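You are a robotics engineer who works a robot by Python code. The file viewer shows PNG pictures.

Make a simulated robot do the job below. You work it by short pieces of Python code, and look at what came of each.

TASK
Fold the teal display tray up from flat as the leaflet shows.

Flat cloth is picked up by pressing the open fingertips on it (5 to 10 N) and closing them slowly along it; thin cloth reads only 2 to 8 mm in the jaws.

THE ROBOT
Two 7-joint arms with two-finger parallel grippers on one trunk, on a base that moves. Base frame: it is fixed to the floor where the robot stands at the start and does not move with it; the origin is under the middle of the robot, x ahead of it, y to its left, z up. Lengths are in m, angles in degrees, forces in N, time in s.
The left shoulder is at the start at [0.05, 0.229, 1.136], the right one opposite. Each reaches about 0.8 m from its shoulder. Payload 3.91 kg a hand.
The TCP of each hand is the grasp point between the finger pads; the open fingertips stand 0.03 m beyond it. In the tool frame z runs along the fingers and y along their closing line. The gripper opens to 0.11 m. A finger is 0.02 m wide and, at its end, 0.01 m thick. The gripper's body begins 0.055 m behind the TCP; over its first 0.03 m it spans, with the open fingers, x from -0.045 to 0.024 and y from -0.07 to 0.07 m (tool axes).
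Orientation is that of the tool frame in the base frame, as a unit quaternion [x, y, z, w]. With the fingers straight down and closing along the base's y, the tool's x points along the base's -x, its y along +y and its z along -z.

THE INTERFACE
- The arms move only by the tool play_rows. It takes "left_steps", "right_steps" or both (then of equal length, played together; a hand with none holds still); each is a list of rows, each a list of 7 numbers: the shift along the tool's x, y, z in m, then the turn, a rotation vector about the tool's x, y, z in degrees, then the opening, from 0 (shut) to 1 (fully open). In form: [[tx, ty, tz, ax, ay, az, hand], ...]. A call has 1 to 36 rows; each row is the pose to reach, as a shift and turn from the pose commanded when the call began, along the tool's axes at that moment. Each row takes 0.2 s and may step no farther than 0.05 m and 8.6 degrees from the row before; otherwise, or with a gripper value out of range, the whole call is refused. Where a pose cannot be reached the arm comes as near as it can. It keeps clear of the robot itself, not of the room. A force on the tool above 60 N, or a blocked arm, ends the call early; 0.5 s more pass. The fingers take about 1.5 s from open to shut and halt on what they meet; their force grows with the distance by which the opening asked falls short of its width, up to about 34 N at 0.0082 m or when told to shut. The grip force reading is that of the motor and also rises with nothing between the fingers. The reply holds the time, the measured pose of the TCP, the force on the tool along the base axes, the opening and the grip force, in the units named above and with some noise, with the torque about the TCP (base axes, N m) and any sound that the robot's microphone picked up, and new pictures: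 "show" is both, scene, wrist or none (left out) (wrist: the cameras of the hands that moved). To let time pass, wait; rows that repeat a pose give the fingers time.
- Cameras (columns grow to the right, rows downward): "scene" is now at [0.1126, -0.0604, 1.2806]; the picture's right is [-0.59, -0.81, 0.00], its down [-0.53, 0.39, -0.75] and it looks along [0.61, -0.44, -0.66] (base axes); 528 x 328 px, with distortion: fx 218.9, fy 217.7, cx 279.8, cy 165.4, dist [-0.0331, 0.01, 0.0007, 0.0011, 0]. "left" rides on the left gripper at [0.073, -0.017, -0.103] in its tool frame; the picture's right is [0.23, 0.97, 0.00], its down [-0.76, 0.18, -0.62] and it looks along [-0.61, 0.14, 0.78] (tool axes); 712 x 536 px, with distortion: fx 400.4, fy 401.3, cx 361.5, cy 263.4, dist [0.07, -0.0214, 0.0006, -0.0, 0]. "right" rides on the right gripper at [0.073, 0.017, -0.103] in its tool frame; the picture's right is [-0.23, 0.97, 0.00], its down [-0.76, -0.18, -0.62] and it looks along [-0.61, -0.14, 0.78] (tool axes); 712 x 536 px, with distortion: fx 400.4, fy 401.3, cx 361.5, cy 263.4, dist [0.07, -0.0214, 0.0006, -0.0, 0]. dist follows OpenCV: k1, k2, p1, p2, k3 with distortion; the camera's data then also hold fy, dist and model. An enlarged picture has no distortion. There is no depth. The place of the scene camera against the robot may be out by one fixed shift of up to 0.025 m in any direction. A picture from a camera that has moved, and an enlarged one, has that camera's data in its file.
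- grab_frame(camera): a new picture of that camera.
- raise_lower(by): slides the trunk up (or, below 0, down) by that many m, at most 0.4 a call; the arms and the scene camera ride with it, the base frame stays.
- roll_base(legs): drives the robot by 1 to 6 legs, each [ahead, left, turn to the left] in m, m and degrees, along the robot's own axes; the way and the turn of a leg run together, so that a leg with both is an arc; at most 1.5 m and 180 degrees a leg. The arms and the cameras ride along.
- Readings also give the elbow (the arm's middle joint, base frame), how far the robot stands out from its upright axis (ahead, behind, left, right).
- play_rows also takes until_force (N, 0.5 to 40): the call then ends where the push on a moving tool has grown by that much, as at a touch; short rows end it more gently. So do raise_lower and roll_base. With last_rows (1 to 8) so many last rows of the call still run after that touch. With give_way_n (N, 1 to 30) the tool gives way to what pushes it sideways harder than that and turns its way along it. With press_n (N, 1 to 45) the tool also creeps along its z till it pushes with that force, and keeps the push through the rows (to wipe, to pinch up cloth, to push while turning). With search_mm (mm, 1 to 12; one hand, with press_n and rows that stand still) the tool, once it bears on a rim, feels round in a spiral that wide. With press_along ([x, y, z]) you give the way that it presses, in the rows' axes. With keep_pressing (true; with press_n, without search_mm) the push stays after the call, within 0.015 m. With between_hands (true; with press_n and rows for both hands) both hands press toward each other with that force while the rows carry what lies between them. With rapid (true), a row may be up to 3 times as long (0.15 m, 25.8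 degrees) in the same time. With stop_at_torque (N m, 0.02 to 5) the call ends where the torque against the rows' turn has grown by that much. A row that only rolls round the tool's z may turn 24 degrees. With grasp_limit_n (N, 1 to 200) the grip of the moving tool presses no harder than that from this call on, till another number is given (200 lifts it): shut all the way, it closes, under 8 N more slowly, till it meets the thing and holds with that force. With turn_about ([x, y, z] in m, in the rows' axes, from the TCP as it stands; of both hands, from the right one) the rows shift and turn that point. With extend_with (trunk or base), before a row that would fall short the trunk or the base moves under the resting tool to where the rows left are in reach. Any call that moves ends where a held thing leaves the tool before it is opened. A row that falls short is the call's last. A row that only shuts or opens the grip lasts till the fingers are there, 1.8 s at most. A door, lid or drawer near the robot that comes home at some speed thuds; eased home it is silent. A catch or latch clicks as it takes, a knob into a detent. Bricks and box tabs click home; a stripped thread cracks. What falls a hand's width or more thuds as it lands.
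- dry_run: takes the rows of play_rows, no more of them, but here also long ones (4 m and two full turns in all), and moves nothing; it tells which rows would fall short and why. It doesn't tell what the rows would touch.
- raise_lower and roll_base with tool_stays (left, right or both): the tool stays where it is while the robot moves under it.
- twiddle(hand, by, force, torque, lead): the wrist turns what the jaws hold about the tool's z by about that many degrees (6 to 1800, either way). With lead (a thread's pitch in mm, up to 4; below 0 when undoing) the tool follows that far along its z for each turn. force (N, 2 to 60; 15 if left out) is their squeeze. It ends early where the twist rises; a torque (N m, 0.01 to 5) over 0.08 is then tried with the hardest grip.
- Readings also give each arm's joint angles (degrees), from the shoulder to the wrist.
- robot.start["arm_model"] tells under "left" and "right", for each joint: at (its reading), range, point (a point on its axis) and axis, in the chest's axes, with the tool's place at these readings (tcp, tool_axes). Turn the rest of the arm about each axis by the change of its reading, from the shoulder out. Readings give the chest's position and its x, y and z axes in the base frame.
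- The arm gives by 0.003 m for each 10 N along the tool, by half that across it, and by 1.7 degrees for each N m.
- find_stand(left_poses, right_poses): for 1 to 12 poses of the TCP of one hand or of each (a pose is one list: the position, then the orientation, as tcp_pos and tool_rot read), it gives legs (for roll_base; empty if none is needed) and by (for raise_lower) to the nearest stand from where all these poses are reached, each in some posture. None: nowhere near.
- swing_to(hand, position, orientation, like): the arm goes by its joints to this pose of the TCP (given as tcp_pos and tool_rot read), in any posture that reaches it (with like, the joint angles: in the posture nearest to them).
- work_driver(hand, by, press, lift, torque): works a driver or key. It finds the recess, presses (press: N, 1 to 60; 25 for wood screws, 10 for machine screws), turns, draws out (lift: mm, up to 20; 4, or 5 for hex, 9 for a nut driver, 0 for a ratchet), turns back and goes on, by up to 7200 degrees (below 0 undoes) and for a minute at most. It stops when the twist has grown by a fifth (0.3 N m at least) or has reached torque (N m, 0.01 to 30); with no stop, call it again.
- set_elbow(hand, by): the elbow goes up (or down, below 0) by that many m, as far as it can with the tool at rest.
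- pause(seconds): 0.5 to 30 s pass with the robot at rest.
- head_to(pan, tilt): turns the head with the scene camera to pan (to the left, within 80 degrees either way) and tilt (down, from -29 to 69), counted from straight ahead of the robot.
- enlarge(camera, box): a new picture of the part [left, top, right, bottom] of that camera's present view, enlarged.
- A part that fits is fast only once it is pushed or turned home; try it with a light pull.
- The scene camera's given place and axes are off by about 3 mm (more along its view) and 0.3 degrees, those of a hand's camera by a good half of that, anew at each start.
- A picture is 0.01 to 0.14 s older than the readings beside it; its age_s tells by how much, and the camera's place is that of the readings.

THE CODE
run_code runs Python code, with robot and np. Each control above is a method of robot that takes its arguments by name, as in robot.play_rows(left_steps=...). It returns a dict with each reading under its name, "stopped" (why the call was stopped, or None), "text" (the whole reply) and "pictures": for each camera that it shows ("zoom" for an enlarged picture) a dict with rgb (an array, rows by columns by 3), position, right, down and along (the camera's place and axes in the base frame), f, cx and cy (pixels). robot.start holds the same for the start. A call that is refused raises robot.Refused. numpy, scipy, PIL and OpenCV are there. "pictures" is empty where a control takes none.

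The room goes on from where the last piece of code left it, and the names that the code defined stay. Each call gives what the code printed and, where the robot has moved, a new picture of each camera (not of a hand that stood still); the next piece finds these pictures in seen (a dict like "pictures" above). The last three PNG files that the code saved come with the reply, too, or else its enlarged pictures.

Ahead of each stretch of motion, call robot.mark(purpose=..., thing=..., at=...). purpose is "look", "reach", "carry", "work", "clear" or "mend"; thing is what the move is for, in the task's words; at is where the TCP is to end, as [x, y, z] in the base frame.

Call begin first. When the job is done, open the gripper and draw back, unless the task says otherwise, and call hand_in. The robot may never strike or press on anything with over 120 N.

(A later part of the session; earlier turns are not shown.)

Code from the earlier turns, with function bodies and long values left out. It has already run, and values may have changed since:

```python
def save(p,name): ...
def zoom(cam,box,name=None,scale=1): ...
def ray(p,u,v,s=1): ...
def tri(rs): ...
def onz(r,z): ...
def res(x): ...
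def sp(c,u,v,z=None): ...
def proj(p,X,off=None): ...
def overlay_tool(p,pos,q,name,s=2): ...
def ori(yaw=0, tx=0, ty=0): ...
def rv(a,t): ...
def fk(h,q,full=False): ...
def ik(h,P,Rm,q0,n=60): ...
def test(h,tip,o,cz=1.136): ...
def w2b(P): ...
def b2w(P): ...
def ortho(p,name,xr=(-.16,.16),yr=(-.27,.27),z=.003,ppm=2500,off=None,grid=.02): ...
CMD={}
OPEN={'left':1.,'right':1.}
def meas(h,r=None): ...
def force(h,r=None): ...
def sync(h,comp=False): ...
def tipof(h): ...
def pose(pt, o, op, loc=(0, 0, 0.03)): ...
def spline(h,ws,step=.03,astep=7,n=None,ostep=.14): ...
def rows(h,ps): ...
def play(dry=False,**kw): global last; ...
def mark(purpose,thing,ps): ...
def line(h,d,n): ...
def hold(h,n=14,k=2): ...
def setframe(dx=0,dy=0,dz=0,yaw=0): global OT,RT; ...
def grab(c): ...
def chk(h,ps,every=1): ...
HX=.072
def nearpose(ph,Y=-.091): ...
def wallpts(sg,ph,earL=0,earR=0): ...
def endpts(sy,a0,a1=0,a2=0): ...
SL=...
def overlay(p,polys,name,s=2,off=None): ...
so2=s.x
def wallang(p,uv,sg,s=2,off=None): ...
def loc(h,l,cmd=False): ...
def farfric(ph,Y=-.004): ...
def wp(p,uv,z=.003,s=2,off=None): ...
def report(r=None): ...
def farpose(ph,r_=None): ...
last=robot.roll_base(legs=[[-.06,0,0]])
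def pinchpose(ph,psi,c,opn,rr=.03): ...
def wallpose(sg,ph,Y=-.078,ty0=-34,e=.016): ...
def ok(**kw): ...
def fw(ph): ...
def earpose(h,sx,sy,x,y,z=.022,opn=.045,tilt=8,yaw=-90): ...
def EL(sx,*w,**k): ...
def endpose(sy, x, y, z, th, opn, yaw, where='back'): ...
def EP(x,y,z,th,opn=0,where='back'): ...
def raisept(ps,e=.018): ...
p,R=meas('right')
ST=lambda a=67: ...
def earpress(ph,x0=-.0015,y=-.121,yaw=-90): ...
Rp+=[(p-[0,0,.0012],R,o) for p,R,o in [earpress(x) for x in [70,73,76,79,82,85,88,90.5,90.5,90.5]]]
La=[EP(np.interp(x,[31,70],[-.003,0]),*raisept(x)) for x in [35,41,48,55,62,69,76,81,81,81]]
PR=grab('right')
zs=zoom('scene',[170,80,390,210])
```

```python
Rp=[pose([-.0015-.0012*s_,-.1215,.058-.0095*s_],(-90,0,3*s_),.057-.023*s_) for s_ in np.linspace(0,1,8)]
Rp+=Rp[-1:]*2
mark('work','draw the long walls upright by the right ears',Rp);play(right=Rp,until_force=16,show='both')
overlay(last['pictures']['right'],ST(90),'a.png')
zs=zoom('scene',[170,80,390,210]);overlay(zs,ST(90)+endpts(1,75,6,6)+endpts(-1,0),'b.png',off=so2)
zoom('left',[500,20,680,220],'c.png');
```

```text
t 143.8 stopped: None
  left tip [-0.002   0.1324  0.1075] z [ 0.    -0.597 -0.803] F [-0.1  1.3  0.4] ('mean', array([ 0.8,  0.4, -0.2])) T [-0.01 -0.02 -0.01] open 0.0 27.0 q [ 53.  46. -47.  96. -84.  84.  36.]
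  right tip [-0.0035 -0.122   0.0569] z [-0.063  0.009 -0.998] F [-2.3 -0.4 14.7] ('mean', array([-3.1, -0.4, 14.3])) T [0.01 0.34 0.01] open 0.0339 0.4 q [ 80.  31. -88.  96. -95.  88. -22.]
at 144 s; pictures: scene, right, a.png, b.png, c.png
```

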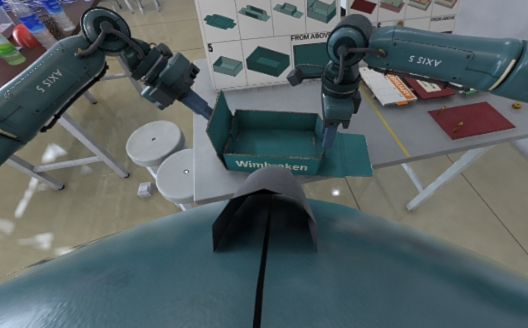

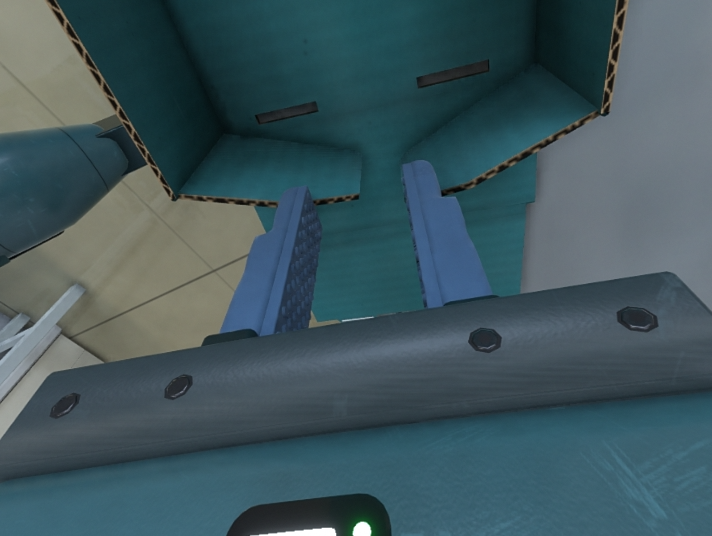

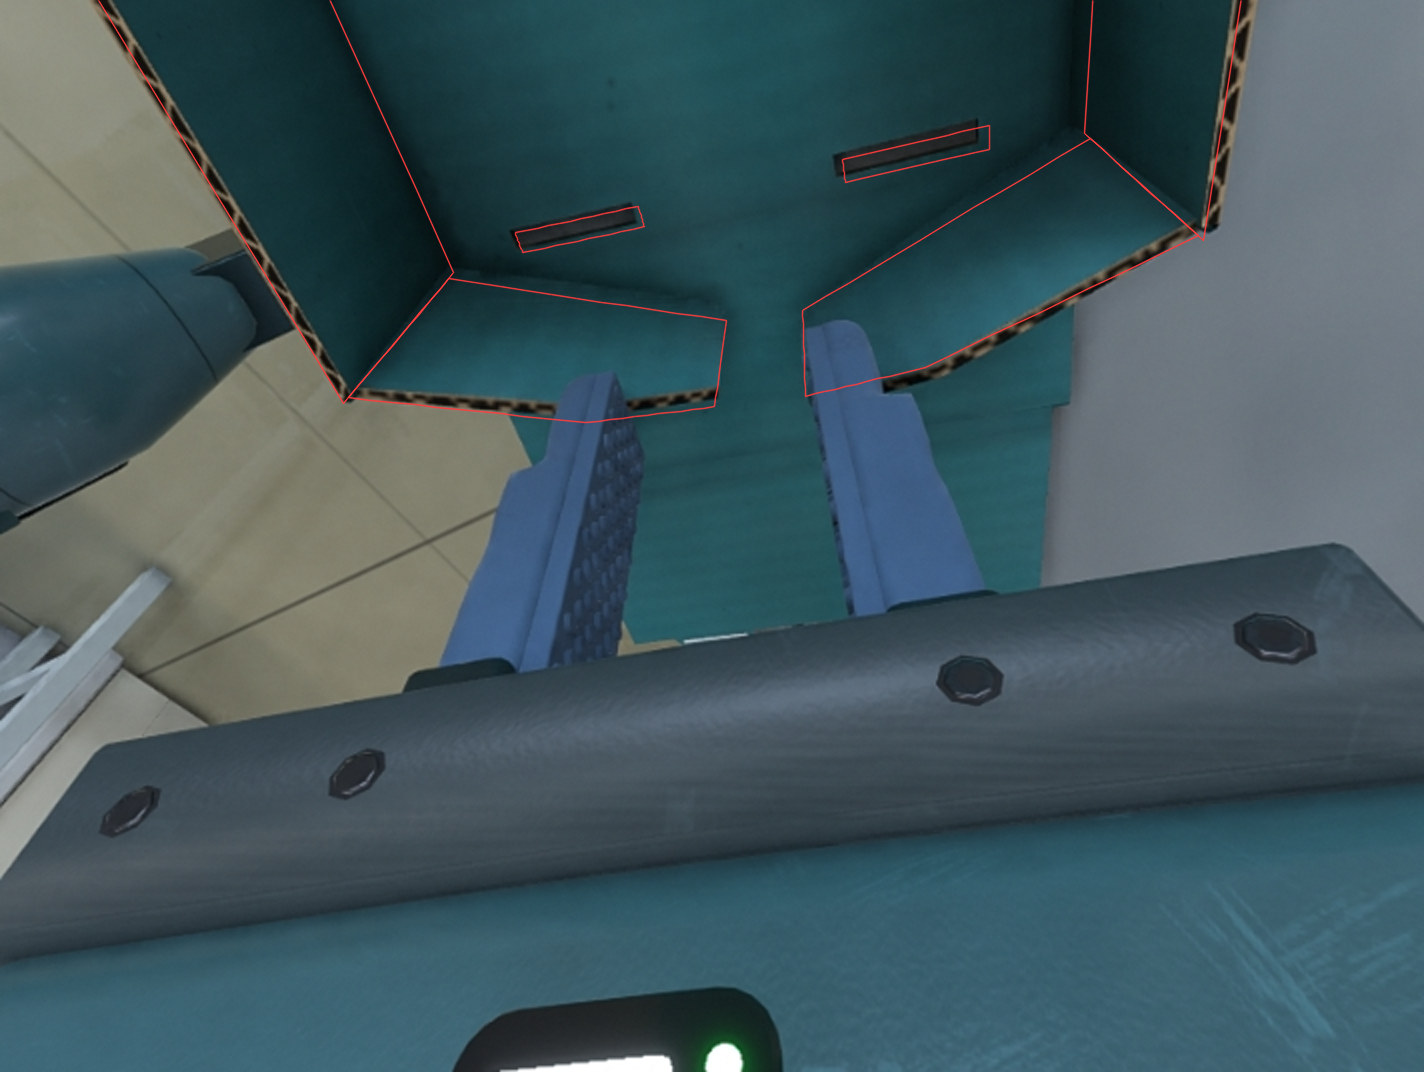

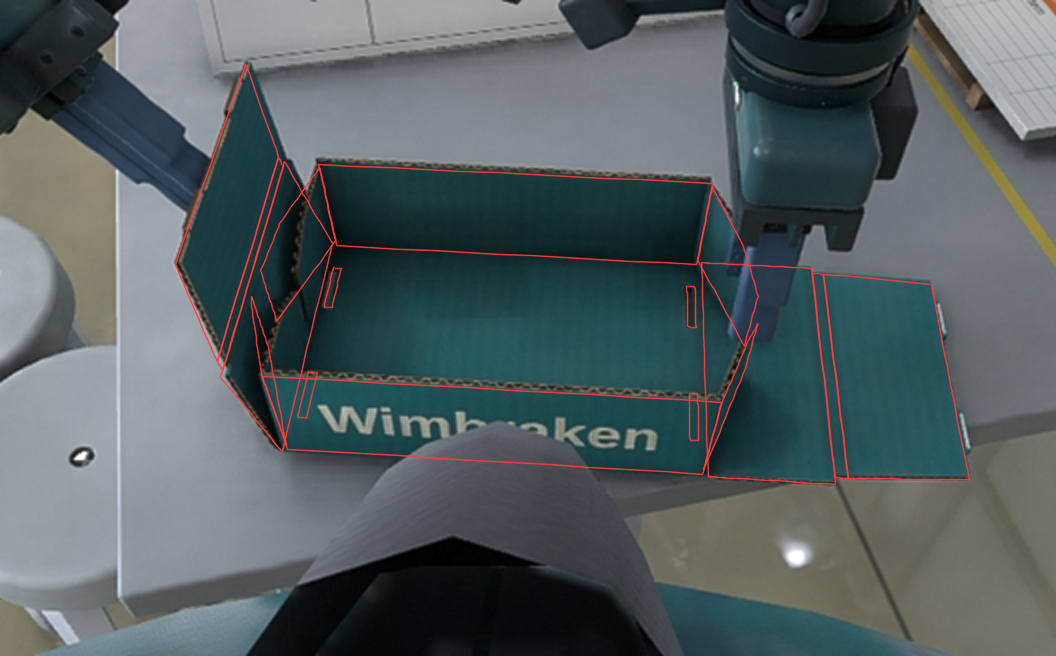

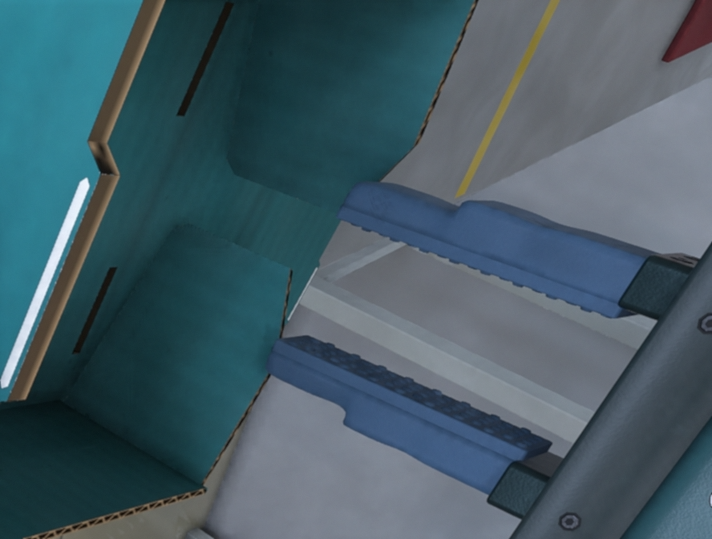

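```python
sync('left')
def rollpose(be,sy=1,x=0,yaw=180,r_=.042,opn=None):
    h1=min(be*.5,15)+max(0,be-30)*.85 if be<140 else 108
    th=np.interp(be,[15,90,135,160],[32,22,9,0]);w=np.interp(be,[15,65,100,135,160],[0,.048,.052,.038,.023]) if opn is None else opn
    b=np.radians(be);H=np.array([.109,.066])+.0065*np.array([-np.sin(np.radians(h1)),np.cos(np.radians(h1))])
    K=H+r_*np.array([-np.sin(b),np.cos(b)])+.0015*np.array([np.cos(b),np.sin(b)])
    if be>90-th: K=K-.006*np.array([-np.sin(b),np.cos(b)])*np.interp(be,[90,150],[1,0])
    return endpose(sy,x,K[0],K[1],th,w,yaw,'back' if be<=90-th else 'pad')
La=[EP(0,*raisept(x)) for x in [86,92]]+[rollpose(b) for b in [18,26,34,42,50,50,50]]
mark('work','roll the left end wall over the ears',[rollpose(160)]);play(left=La,until_force=9,show='both')
overlay(last['pictures']['left'],SL+endpts(1,90,35,15),'a.png')
zs=zoom('scene',[170,80,390,210]);overlay(zs,SL+endpts(1,90,35,15)+endpts(-1,0),'b.png',off=so2)
```

```text
t 146.4 stopped: None
  left tip [0.0016 0.0999 0.0903] z [ 0.006 -0.457 -0.889] F [-0.2  2.9  1.5] ('mean', array([-1. ,  2.4,  1. ])) T [-0.    0.02  0.01] open 0.0333 0.3 q [ 57.  39. -54.  97. -94.  86.  45.]
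  right tip [-0.0033 -0.122   0.0569] z [-0.061  0.009 -0.998] F [-2.2 -0.9 14.6] ('mean', array([-2.5, -0.3, 13.9])) T [-0.01  0.35 -0.03] open 0.0338 0.0 q [ 80.  31. -88.  96. -95.  88. -22.]
at 146 s; pictures: scene, left, a.png, b.png
```

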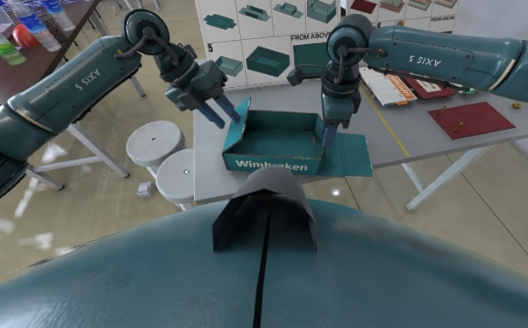

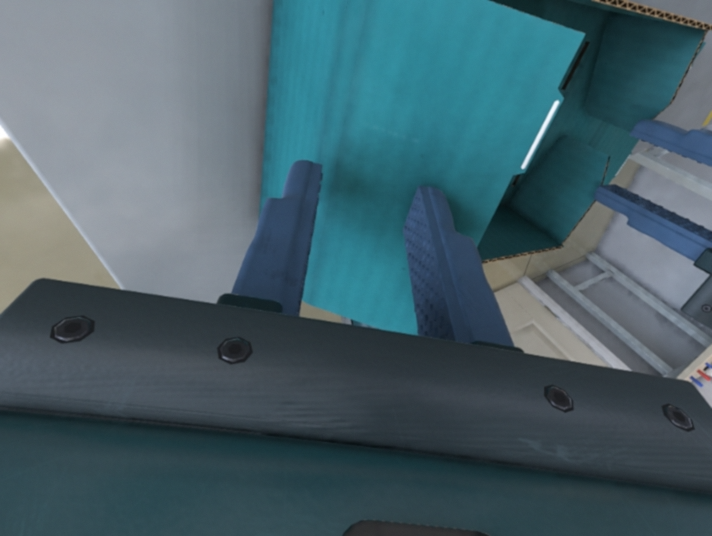

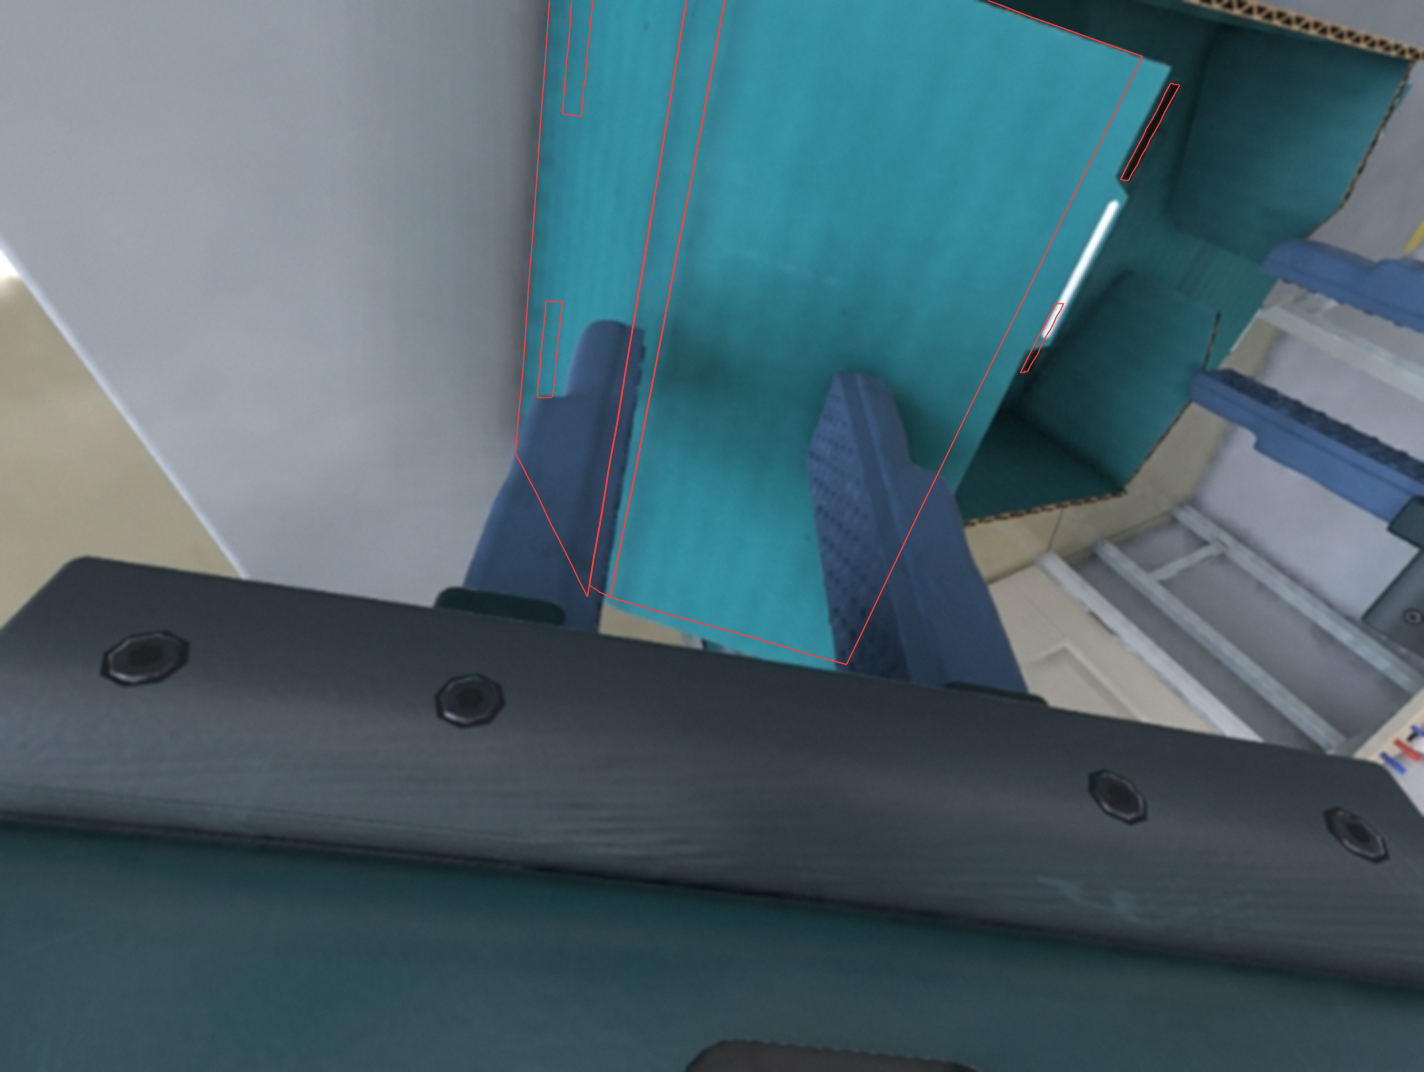

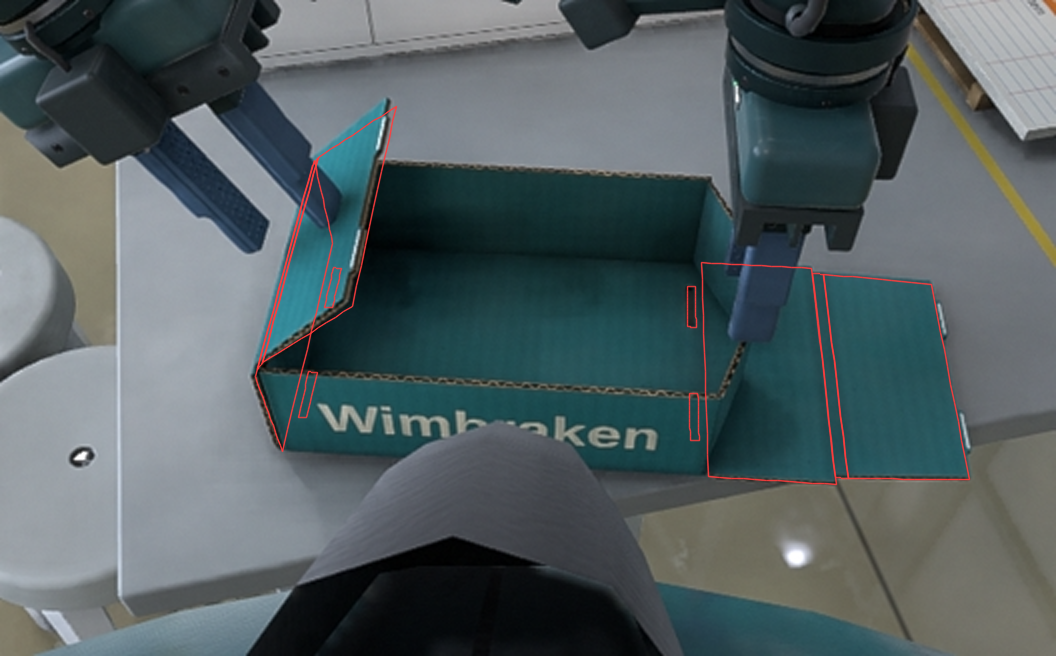

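```python
def pads(ps,sy=1):
    p,R,o=ps;a=p+R@[0,o*.055,.03];b=p+R@[0,-o*.055,.03]
    if sy*a[1]>sy*b[1]: a,b=b,a
    return a[1:],b[1:]
def roll2(be,sy=1,x=0,yaw=180,yo=None):
    ps=rollpose(be,sy,x,yaw)
    if be>=80:
        a,b=pads(ps,sy);yo=yo or np.interp(be,[80,110,130],[.119,.114,.112])
        w=(yo-sy*a[0])/abs(ps[1][1,1]);ps=rollpose(be,sy,x,yaw,opn=w)
    return ps
La=[roll2(b) for b in [58,66,75,84,93,102,111,119,127,134,134]]
for ps in La: print(*pads(ps),round(ps[2]*.11,4))
play(left=La,until_force=10,show='both')
overlay(last['pictures']['left'],SL+endpts(1,90,80,50),'a.png')
zs=zoom('scene',[190,90,330,180]);overlay(zs,SL+endpts(1,90,80,50)+endpts(-1,0),'b.png',off=so2)
```

```text
[0.0782 0.0906] [0.1152 0.0723] 0.0413
[0.0721 0.0866] [0.1156 0.0661] 0.0481
[0.0694 0.0807] [0.1143 0.0607] 0.0491
[0.0677 0.0744] [0.1183 0.0531] 0.055
[0.0666 0.068 ] [0.1168 0.0486] 0.0538
[0.066  0.0613] [0.1153 0.0447] 0.052
[0.0664 0.0544] [0.1139 0.0409] 0.0494
[0.0678 0.0484] [0.1131 0.0374] 0.0467
[0.0699 0.0425] [0.1123 0.034 ] 0.0432
[0.0726 0.0375] [0.112  0.0311] 0.04
[0.0726 0.0375] [0.112  0.0311] 0.04
t 148.7 stopped: stopped in row 8 (left hand): the force on the tool changed by as much as was asked; the commanded pose now lies on the row's line, as far along as the tool got
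  left tip [0.0022 0.092  0.059 ] z [ 0.004 -0.326 -0.945] F [-0.1 -0.2  0.9]  T [-0.04 -0.02  0.03] open 0.0463 0.5 q [  59.   36.  -60.   96. -101.   88.   48.]
  right tip [-0.003  -0.1214  0.0579] z [-0.06   0.01  -0.998] F [-0.  -0.5  4.4]  T [0.01 0.08 0.  ] open 0.0334 0.1 q [ 80.  31. -88.  96. -95.  88. -22.]
at 149 s; pictures: scene, left, a.png, b.png
```

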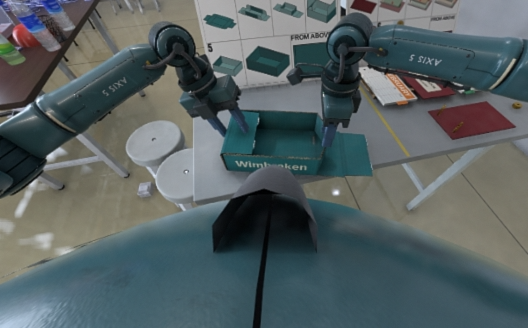

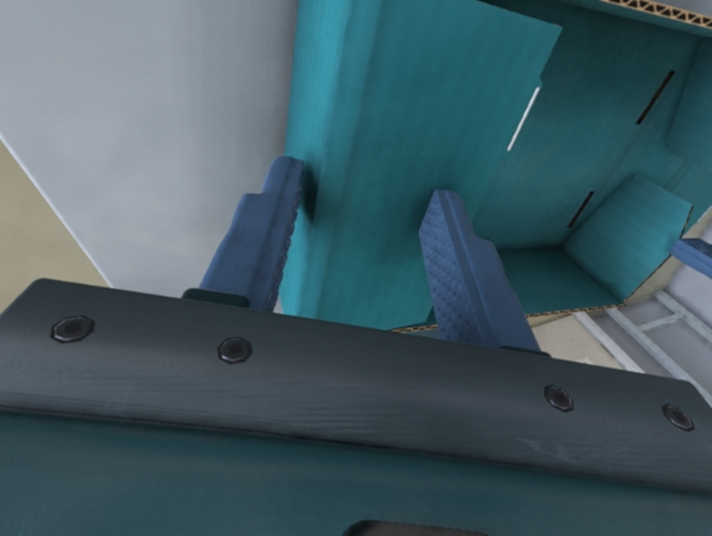

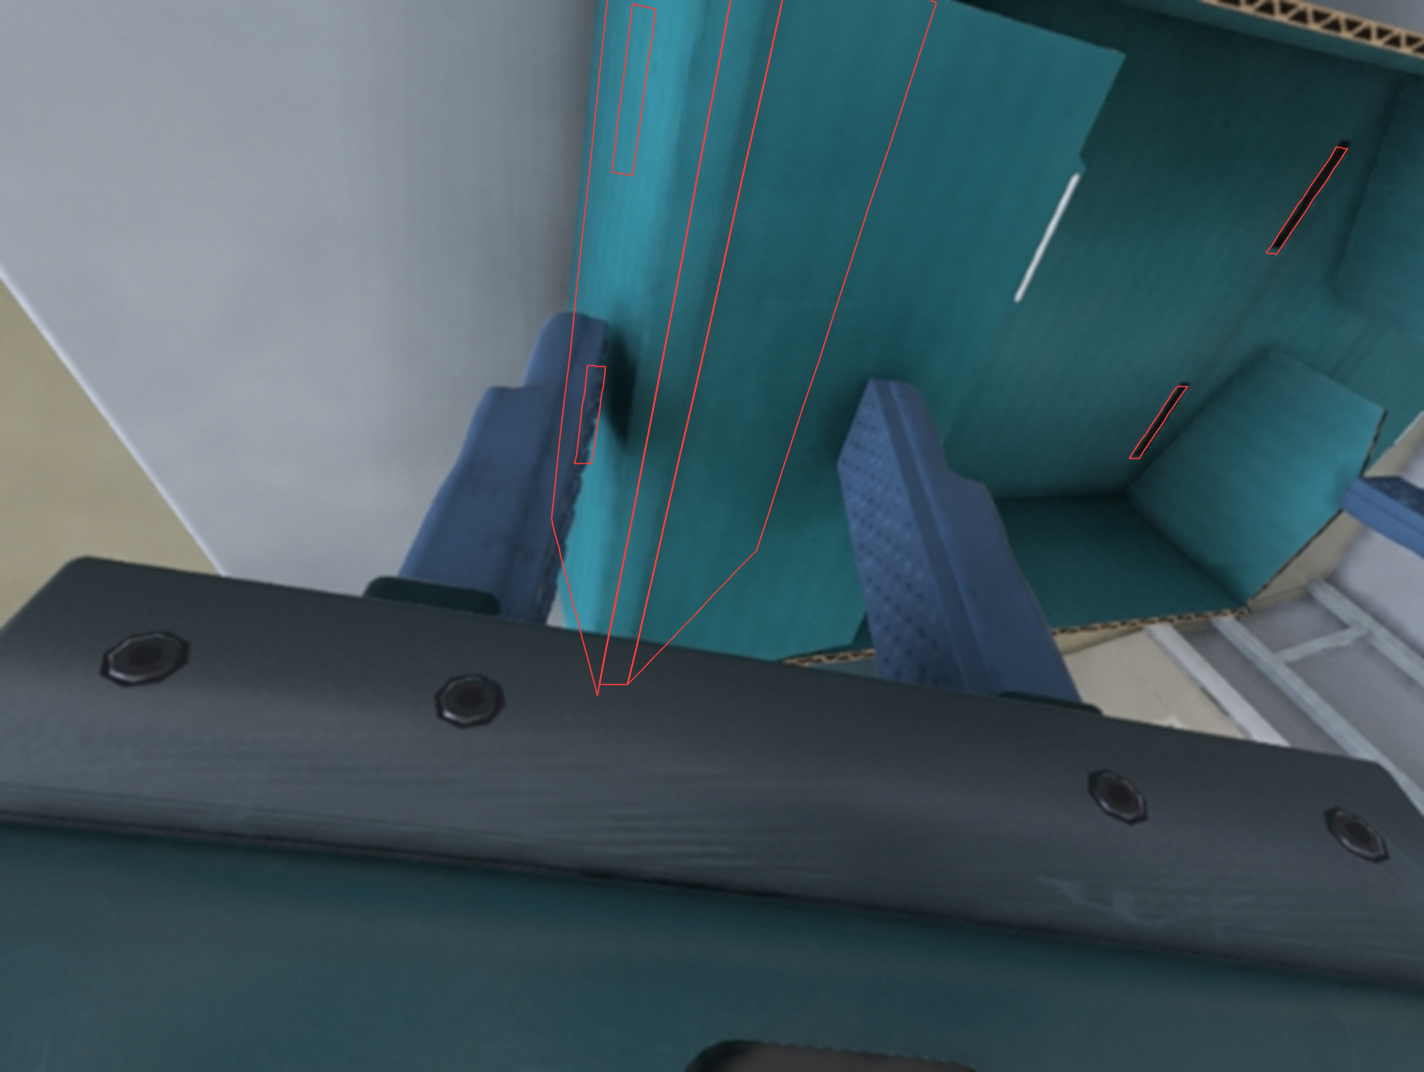

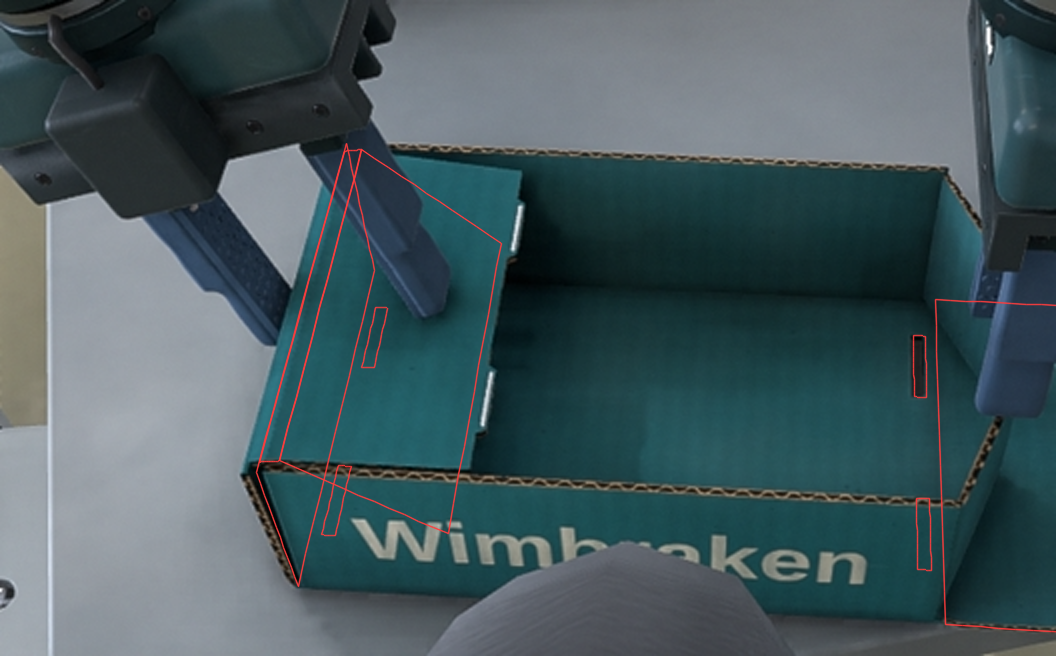

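```python
z1=zoom('scene',[212,135,262,175],'a.png',2)
z2=zoom('scene',[225,100,275,132],'b.png',2)
z3=zoom('left',[360,270,480,350],'c.png',1)
print(wallang(zs,(700,488),-1,off=so2),wallang(zs,(700,160),1,off=so2))
```

```text
92.82580239490359 86.90371133107854
at 149 s; pictures: a.png, b.png, c.png
```

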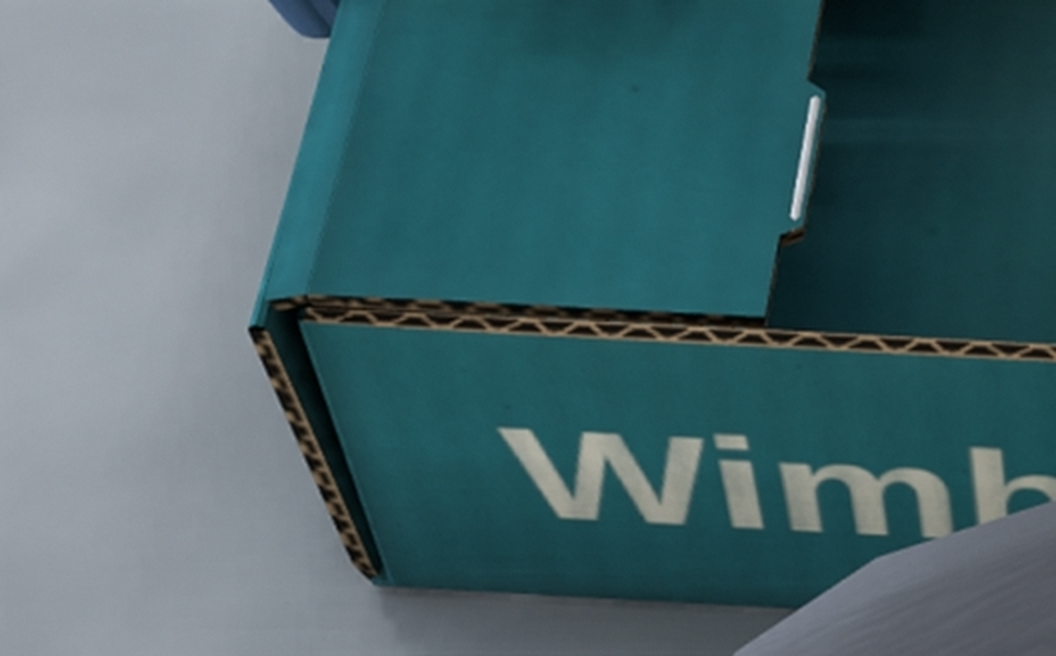

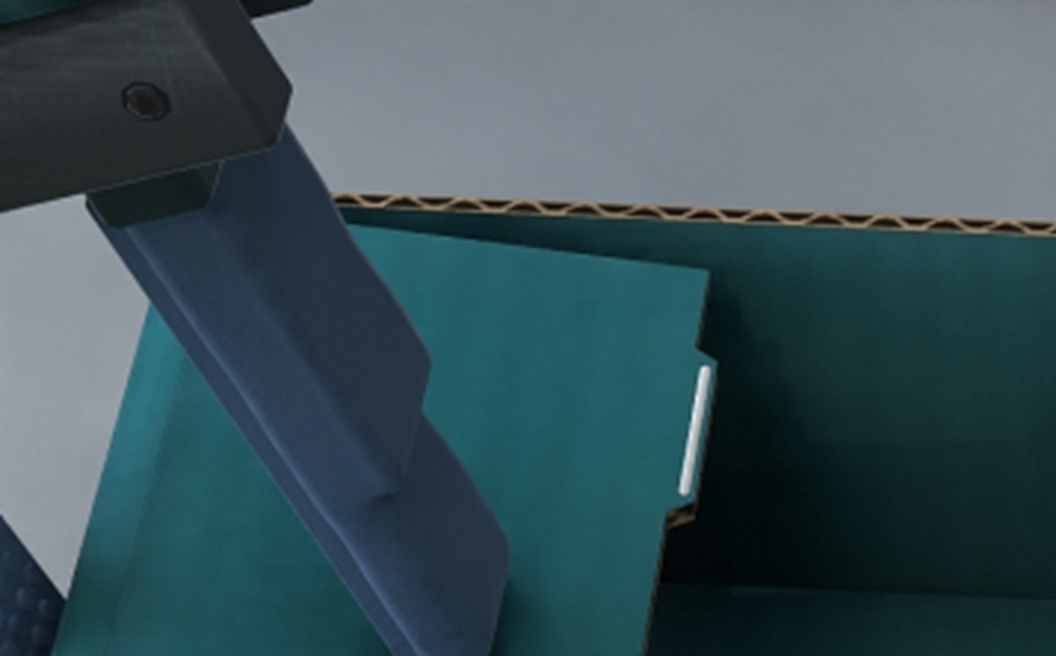

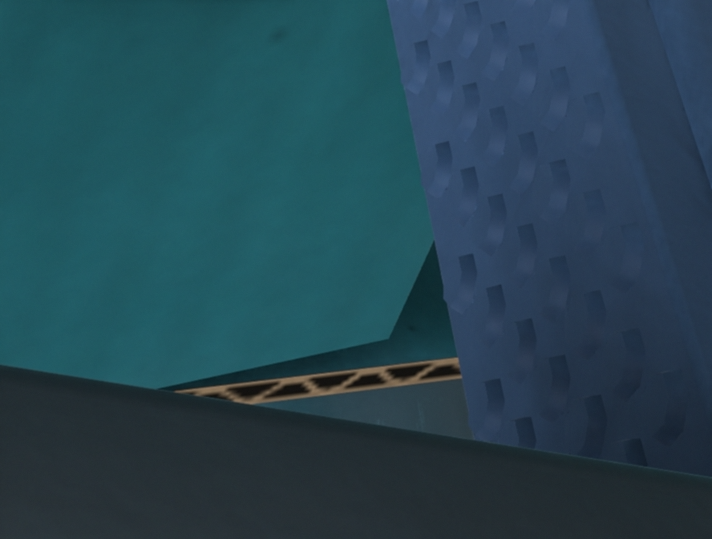

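```python
p,R=meas('right');CMD['right']=(p-force('right')*.00055,R);OPEN['right']=last['right_opening']/.11;OPEN['left']=last['left_opening']/.11
Rp=[pose([-.003,-.1215,z],(-90,0,t),o) for z,t,o in ((.058,3,.038),(.063,2,.042),(.072,1,.042),(.08,0,.042))]
mark('clear','right ears',Rp);play(right=Rp,show='both')
zs=zoom('scene',[190,90,330,180]);overlay(zs,SL+endpts(1,88,60,38)+wallpts(-1,86,90,70)+wallpts(1,86,90,70),'b.png',off=so2)
z1=zoom('scene',[212,135,262,175],'a.png',2);print(pads(meas('left')+(OPEN['left'],)))
```

```text
t 149.9 stopped: None
  left tip [0.0022 0.0921 0.0591] z [ 0.002 -0.326 -0.945] F [-1.3  0.6  2.6]  T [-0.12  0.03 -0.01] open 0.0463 0.6 q [  59.   36.  -60.   96. -101.   88.   48.]
  right tip [-0.0025 -0.1212  0.0795] z [-0.006  0.001 -1.   ] F [-0.2  1.  -0.4]  T [-0.03  0.02 -0.02] open 0.0417 0.1 q [ 83.  32. -88.  99. -96.  90. -19.]
(array([0.0702, 0.0667]), array([0.114 , 0.0516]))
at 150 s; pictures: scene, right, b.png, a.png
```

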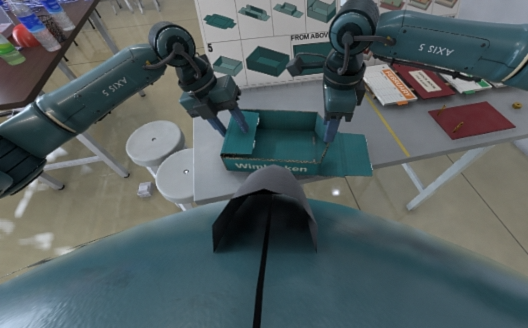

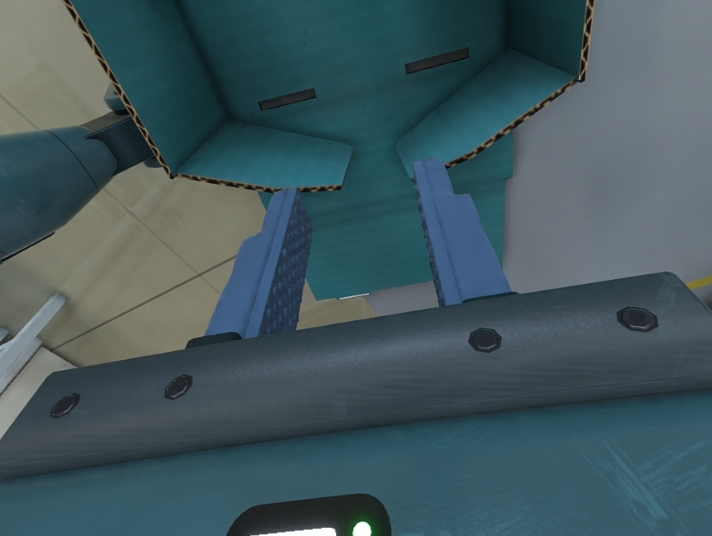

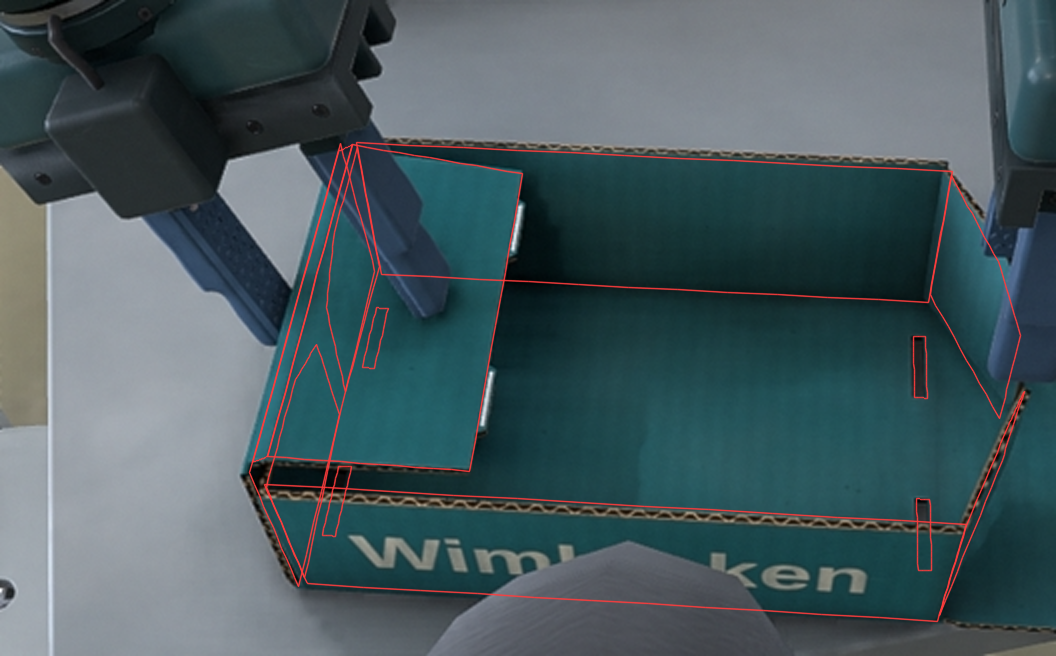

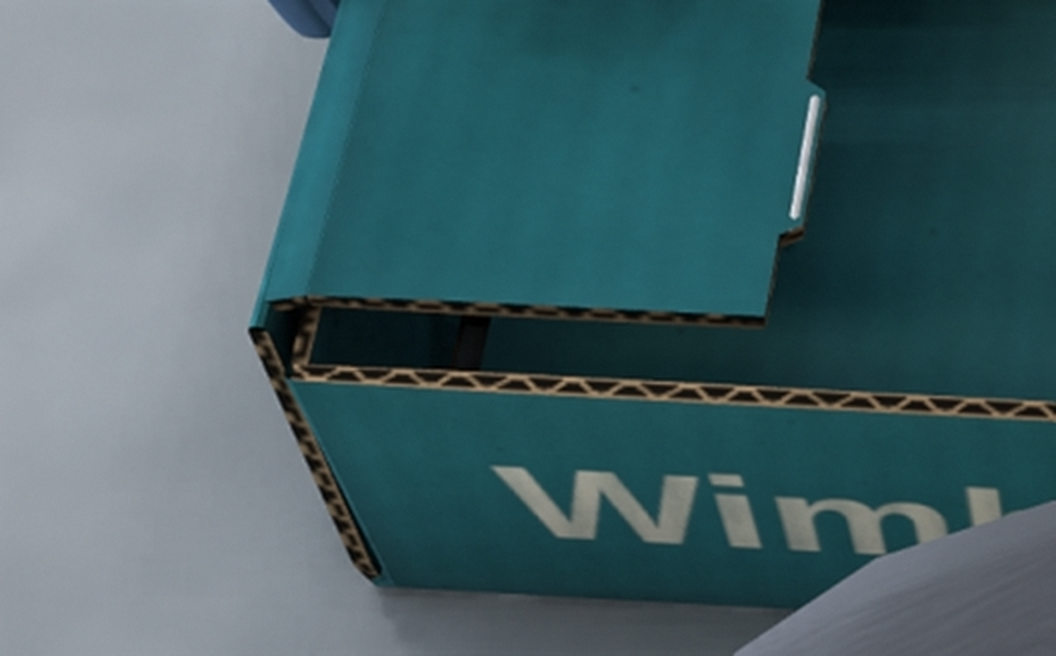

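```python
p,R=meas('left');CMD['left']=(p-force('left')*.0005,R)
def sq(yi,zi,th,yo,sy=1,x=.001,yaw=180): return endpose(sy,x,yi,zi,th,(yo-yi)/np.cos(np.radians(th)),yaw,'pad')
La=[sq(*w) for w in [(.0693,.0605,17.5,.1137),(.0697,.0545,16,.1135),(.0715,.048,13.5,.113),(.0745,.042,11,.1125),(.0785,.0365,8,.112),(.0832,.032,5,.1115),(.087,.029,3,.111),(.087,.029,3,.111)]]
mark('work','roll the left end wall over the ears',La);play(left=La,until_force=16,grasp_limit_n=22,show='both')
print(pads(meas('left')+(last['left_opening']/.11,)))
overlay(last['pictures']['left'],SL+endpts(1,90,85,68),'a.png')
zs=zoom('scene',[190,90,330,180]);overlay(zs,SL+endpts(1,90,85,68),'b.png',off=so2)
```

```text
t 152.3 stopped: None
  left tip [0.0017 0.0999 0.0273] z [ 0.    -0.052 -0.999] F [-0.3  0.3  0.6]  T [-0.03 -0.03  0.01] open 0.0215 2.3 q [  62.   30.  -68.   94. -112.   95.   54.]
  right tip [-0.0025 -0.1214  0.0796] z [ 0.004  0.003 -1.   ] F [ 0.3 -0.2  1. ]  T [-0.01 -0.01  0.02] open 0.0417 0.1 q [ 83.  32. -88. 100. -96.  90. -18.]
(array([0.0892, 0.0279]), array([0.1106, 0.0268]))
at 152 s; pictures: scene, left, a.png, b.png
```

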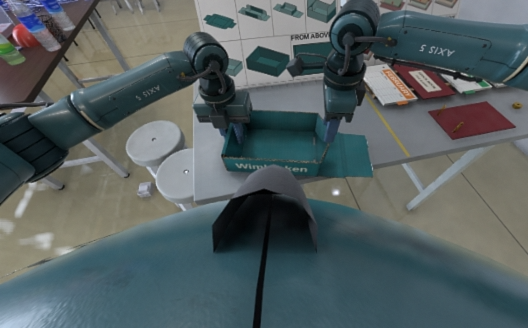

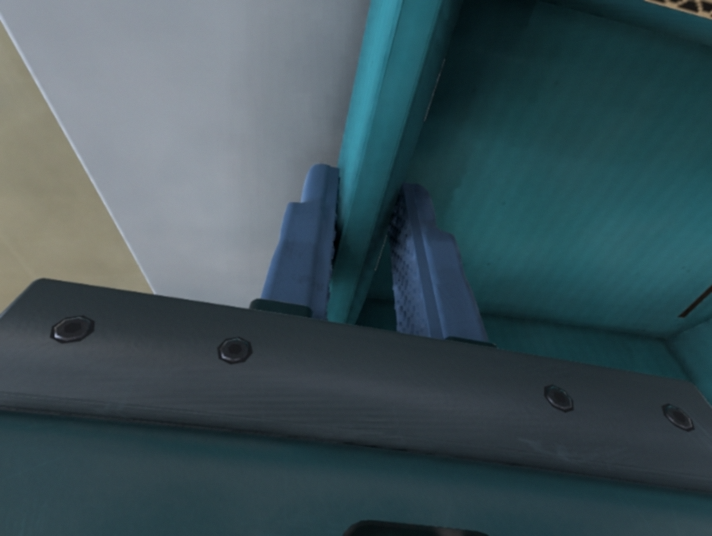

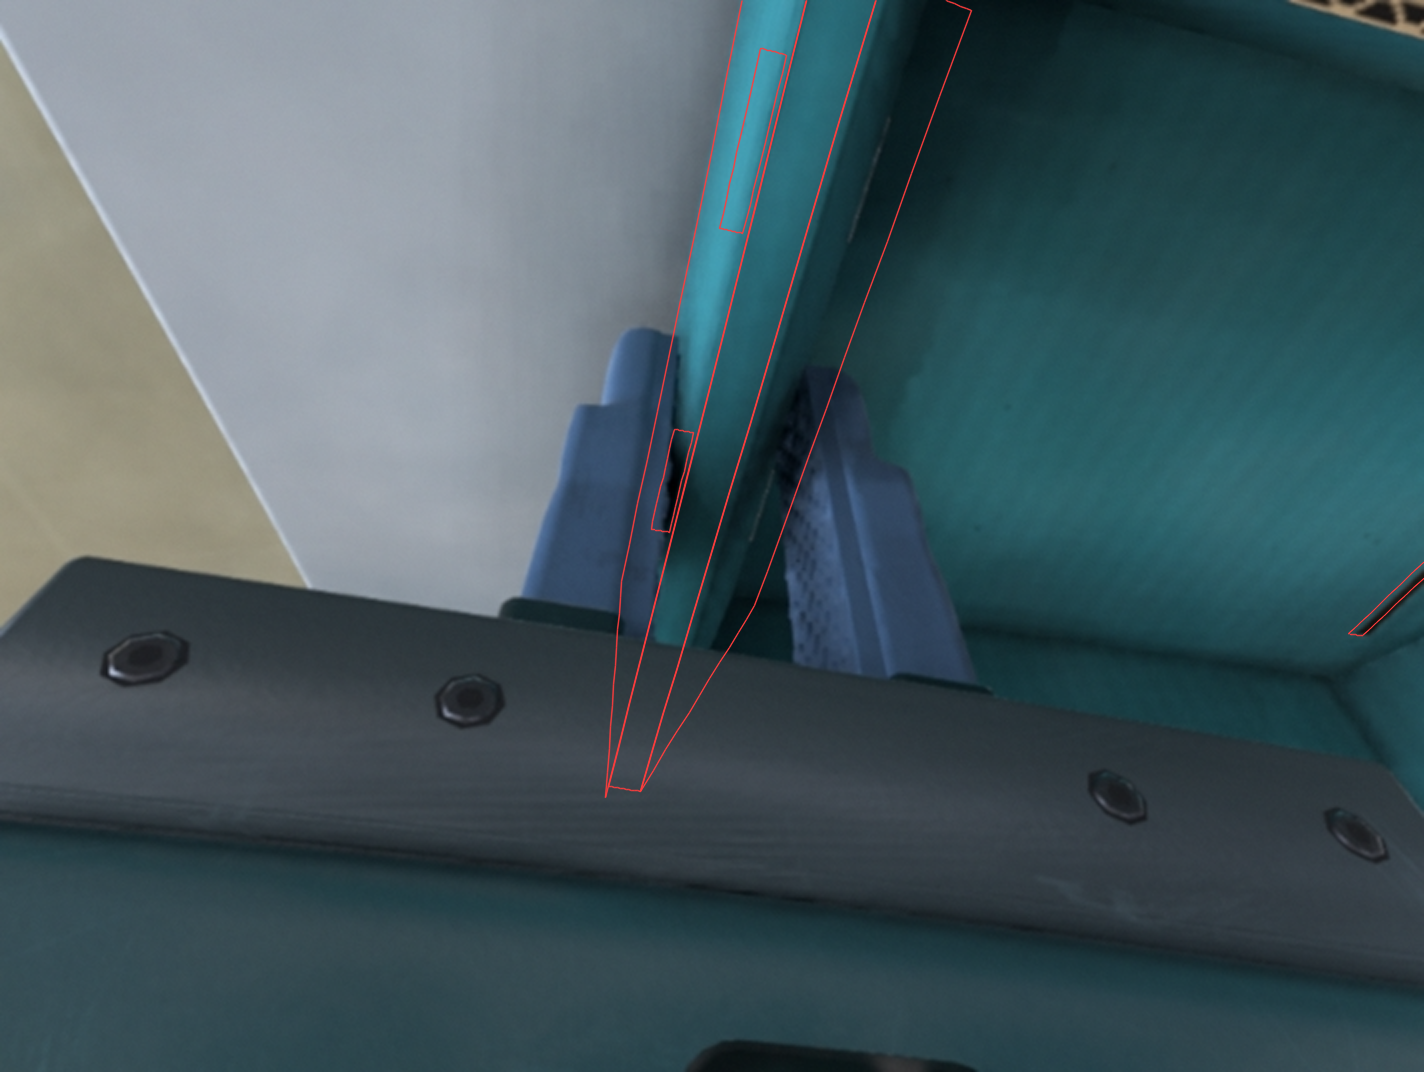

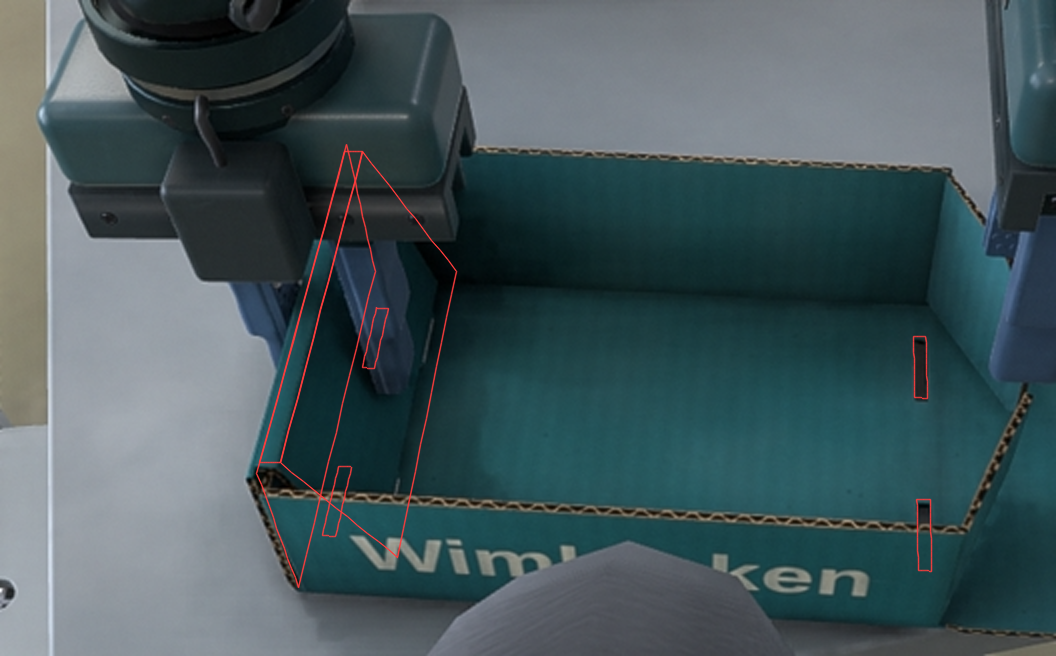

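```python
La=[pose([.001,y,z],(180,-t,0),o) for y,z,t,o in [(.1015,.027,2,.018),(.1035,.026,1,.014),(.1052,.0252,0,.0105),(.1058,.025,0,.006),(.1058,.025,0,0),(.1058,.025,0,0),(.1058,.025,0,0)]]
mark('work','press the left inner wall out against the ears',La);play(left=La,until_force=20,show='both')
zs=zoom('scene',[205,105,285,178],'a.png',2)
z3=zoom('left',[280,0,520,330],'b.png',1)
```

```text
t 153.9 stopped: None
  left tip [0.0013 0.1044 0.0284] z [ 0.    -0.021 -1.   ] F [ 0.2 -2.9  7.9] ('mean', array([ 0.4, -2.9,  7.4])) T [-0.55  0.01  0.07] open 0.0183 18.9 q [  63.   30.  -69.   94. -112.   96.   54.]
  right tip [-0.0029 -0.1224  0.0803] z [ 0.005  0.002 -1.   ] F [ 0.  -0.2  0.7] ('mean', array([ 0.1, -0.2, -0.2])) T [ 0.03 -0.    0.  ] open 0.0417 0.0 q [ 83.  32. -88. 100. -96.  90. -18.]
at 154 s; pictures: scene, left, a.png, b.png
```

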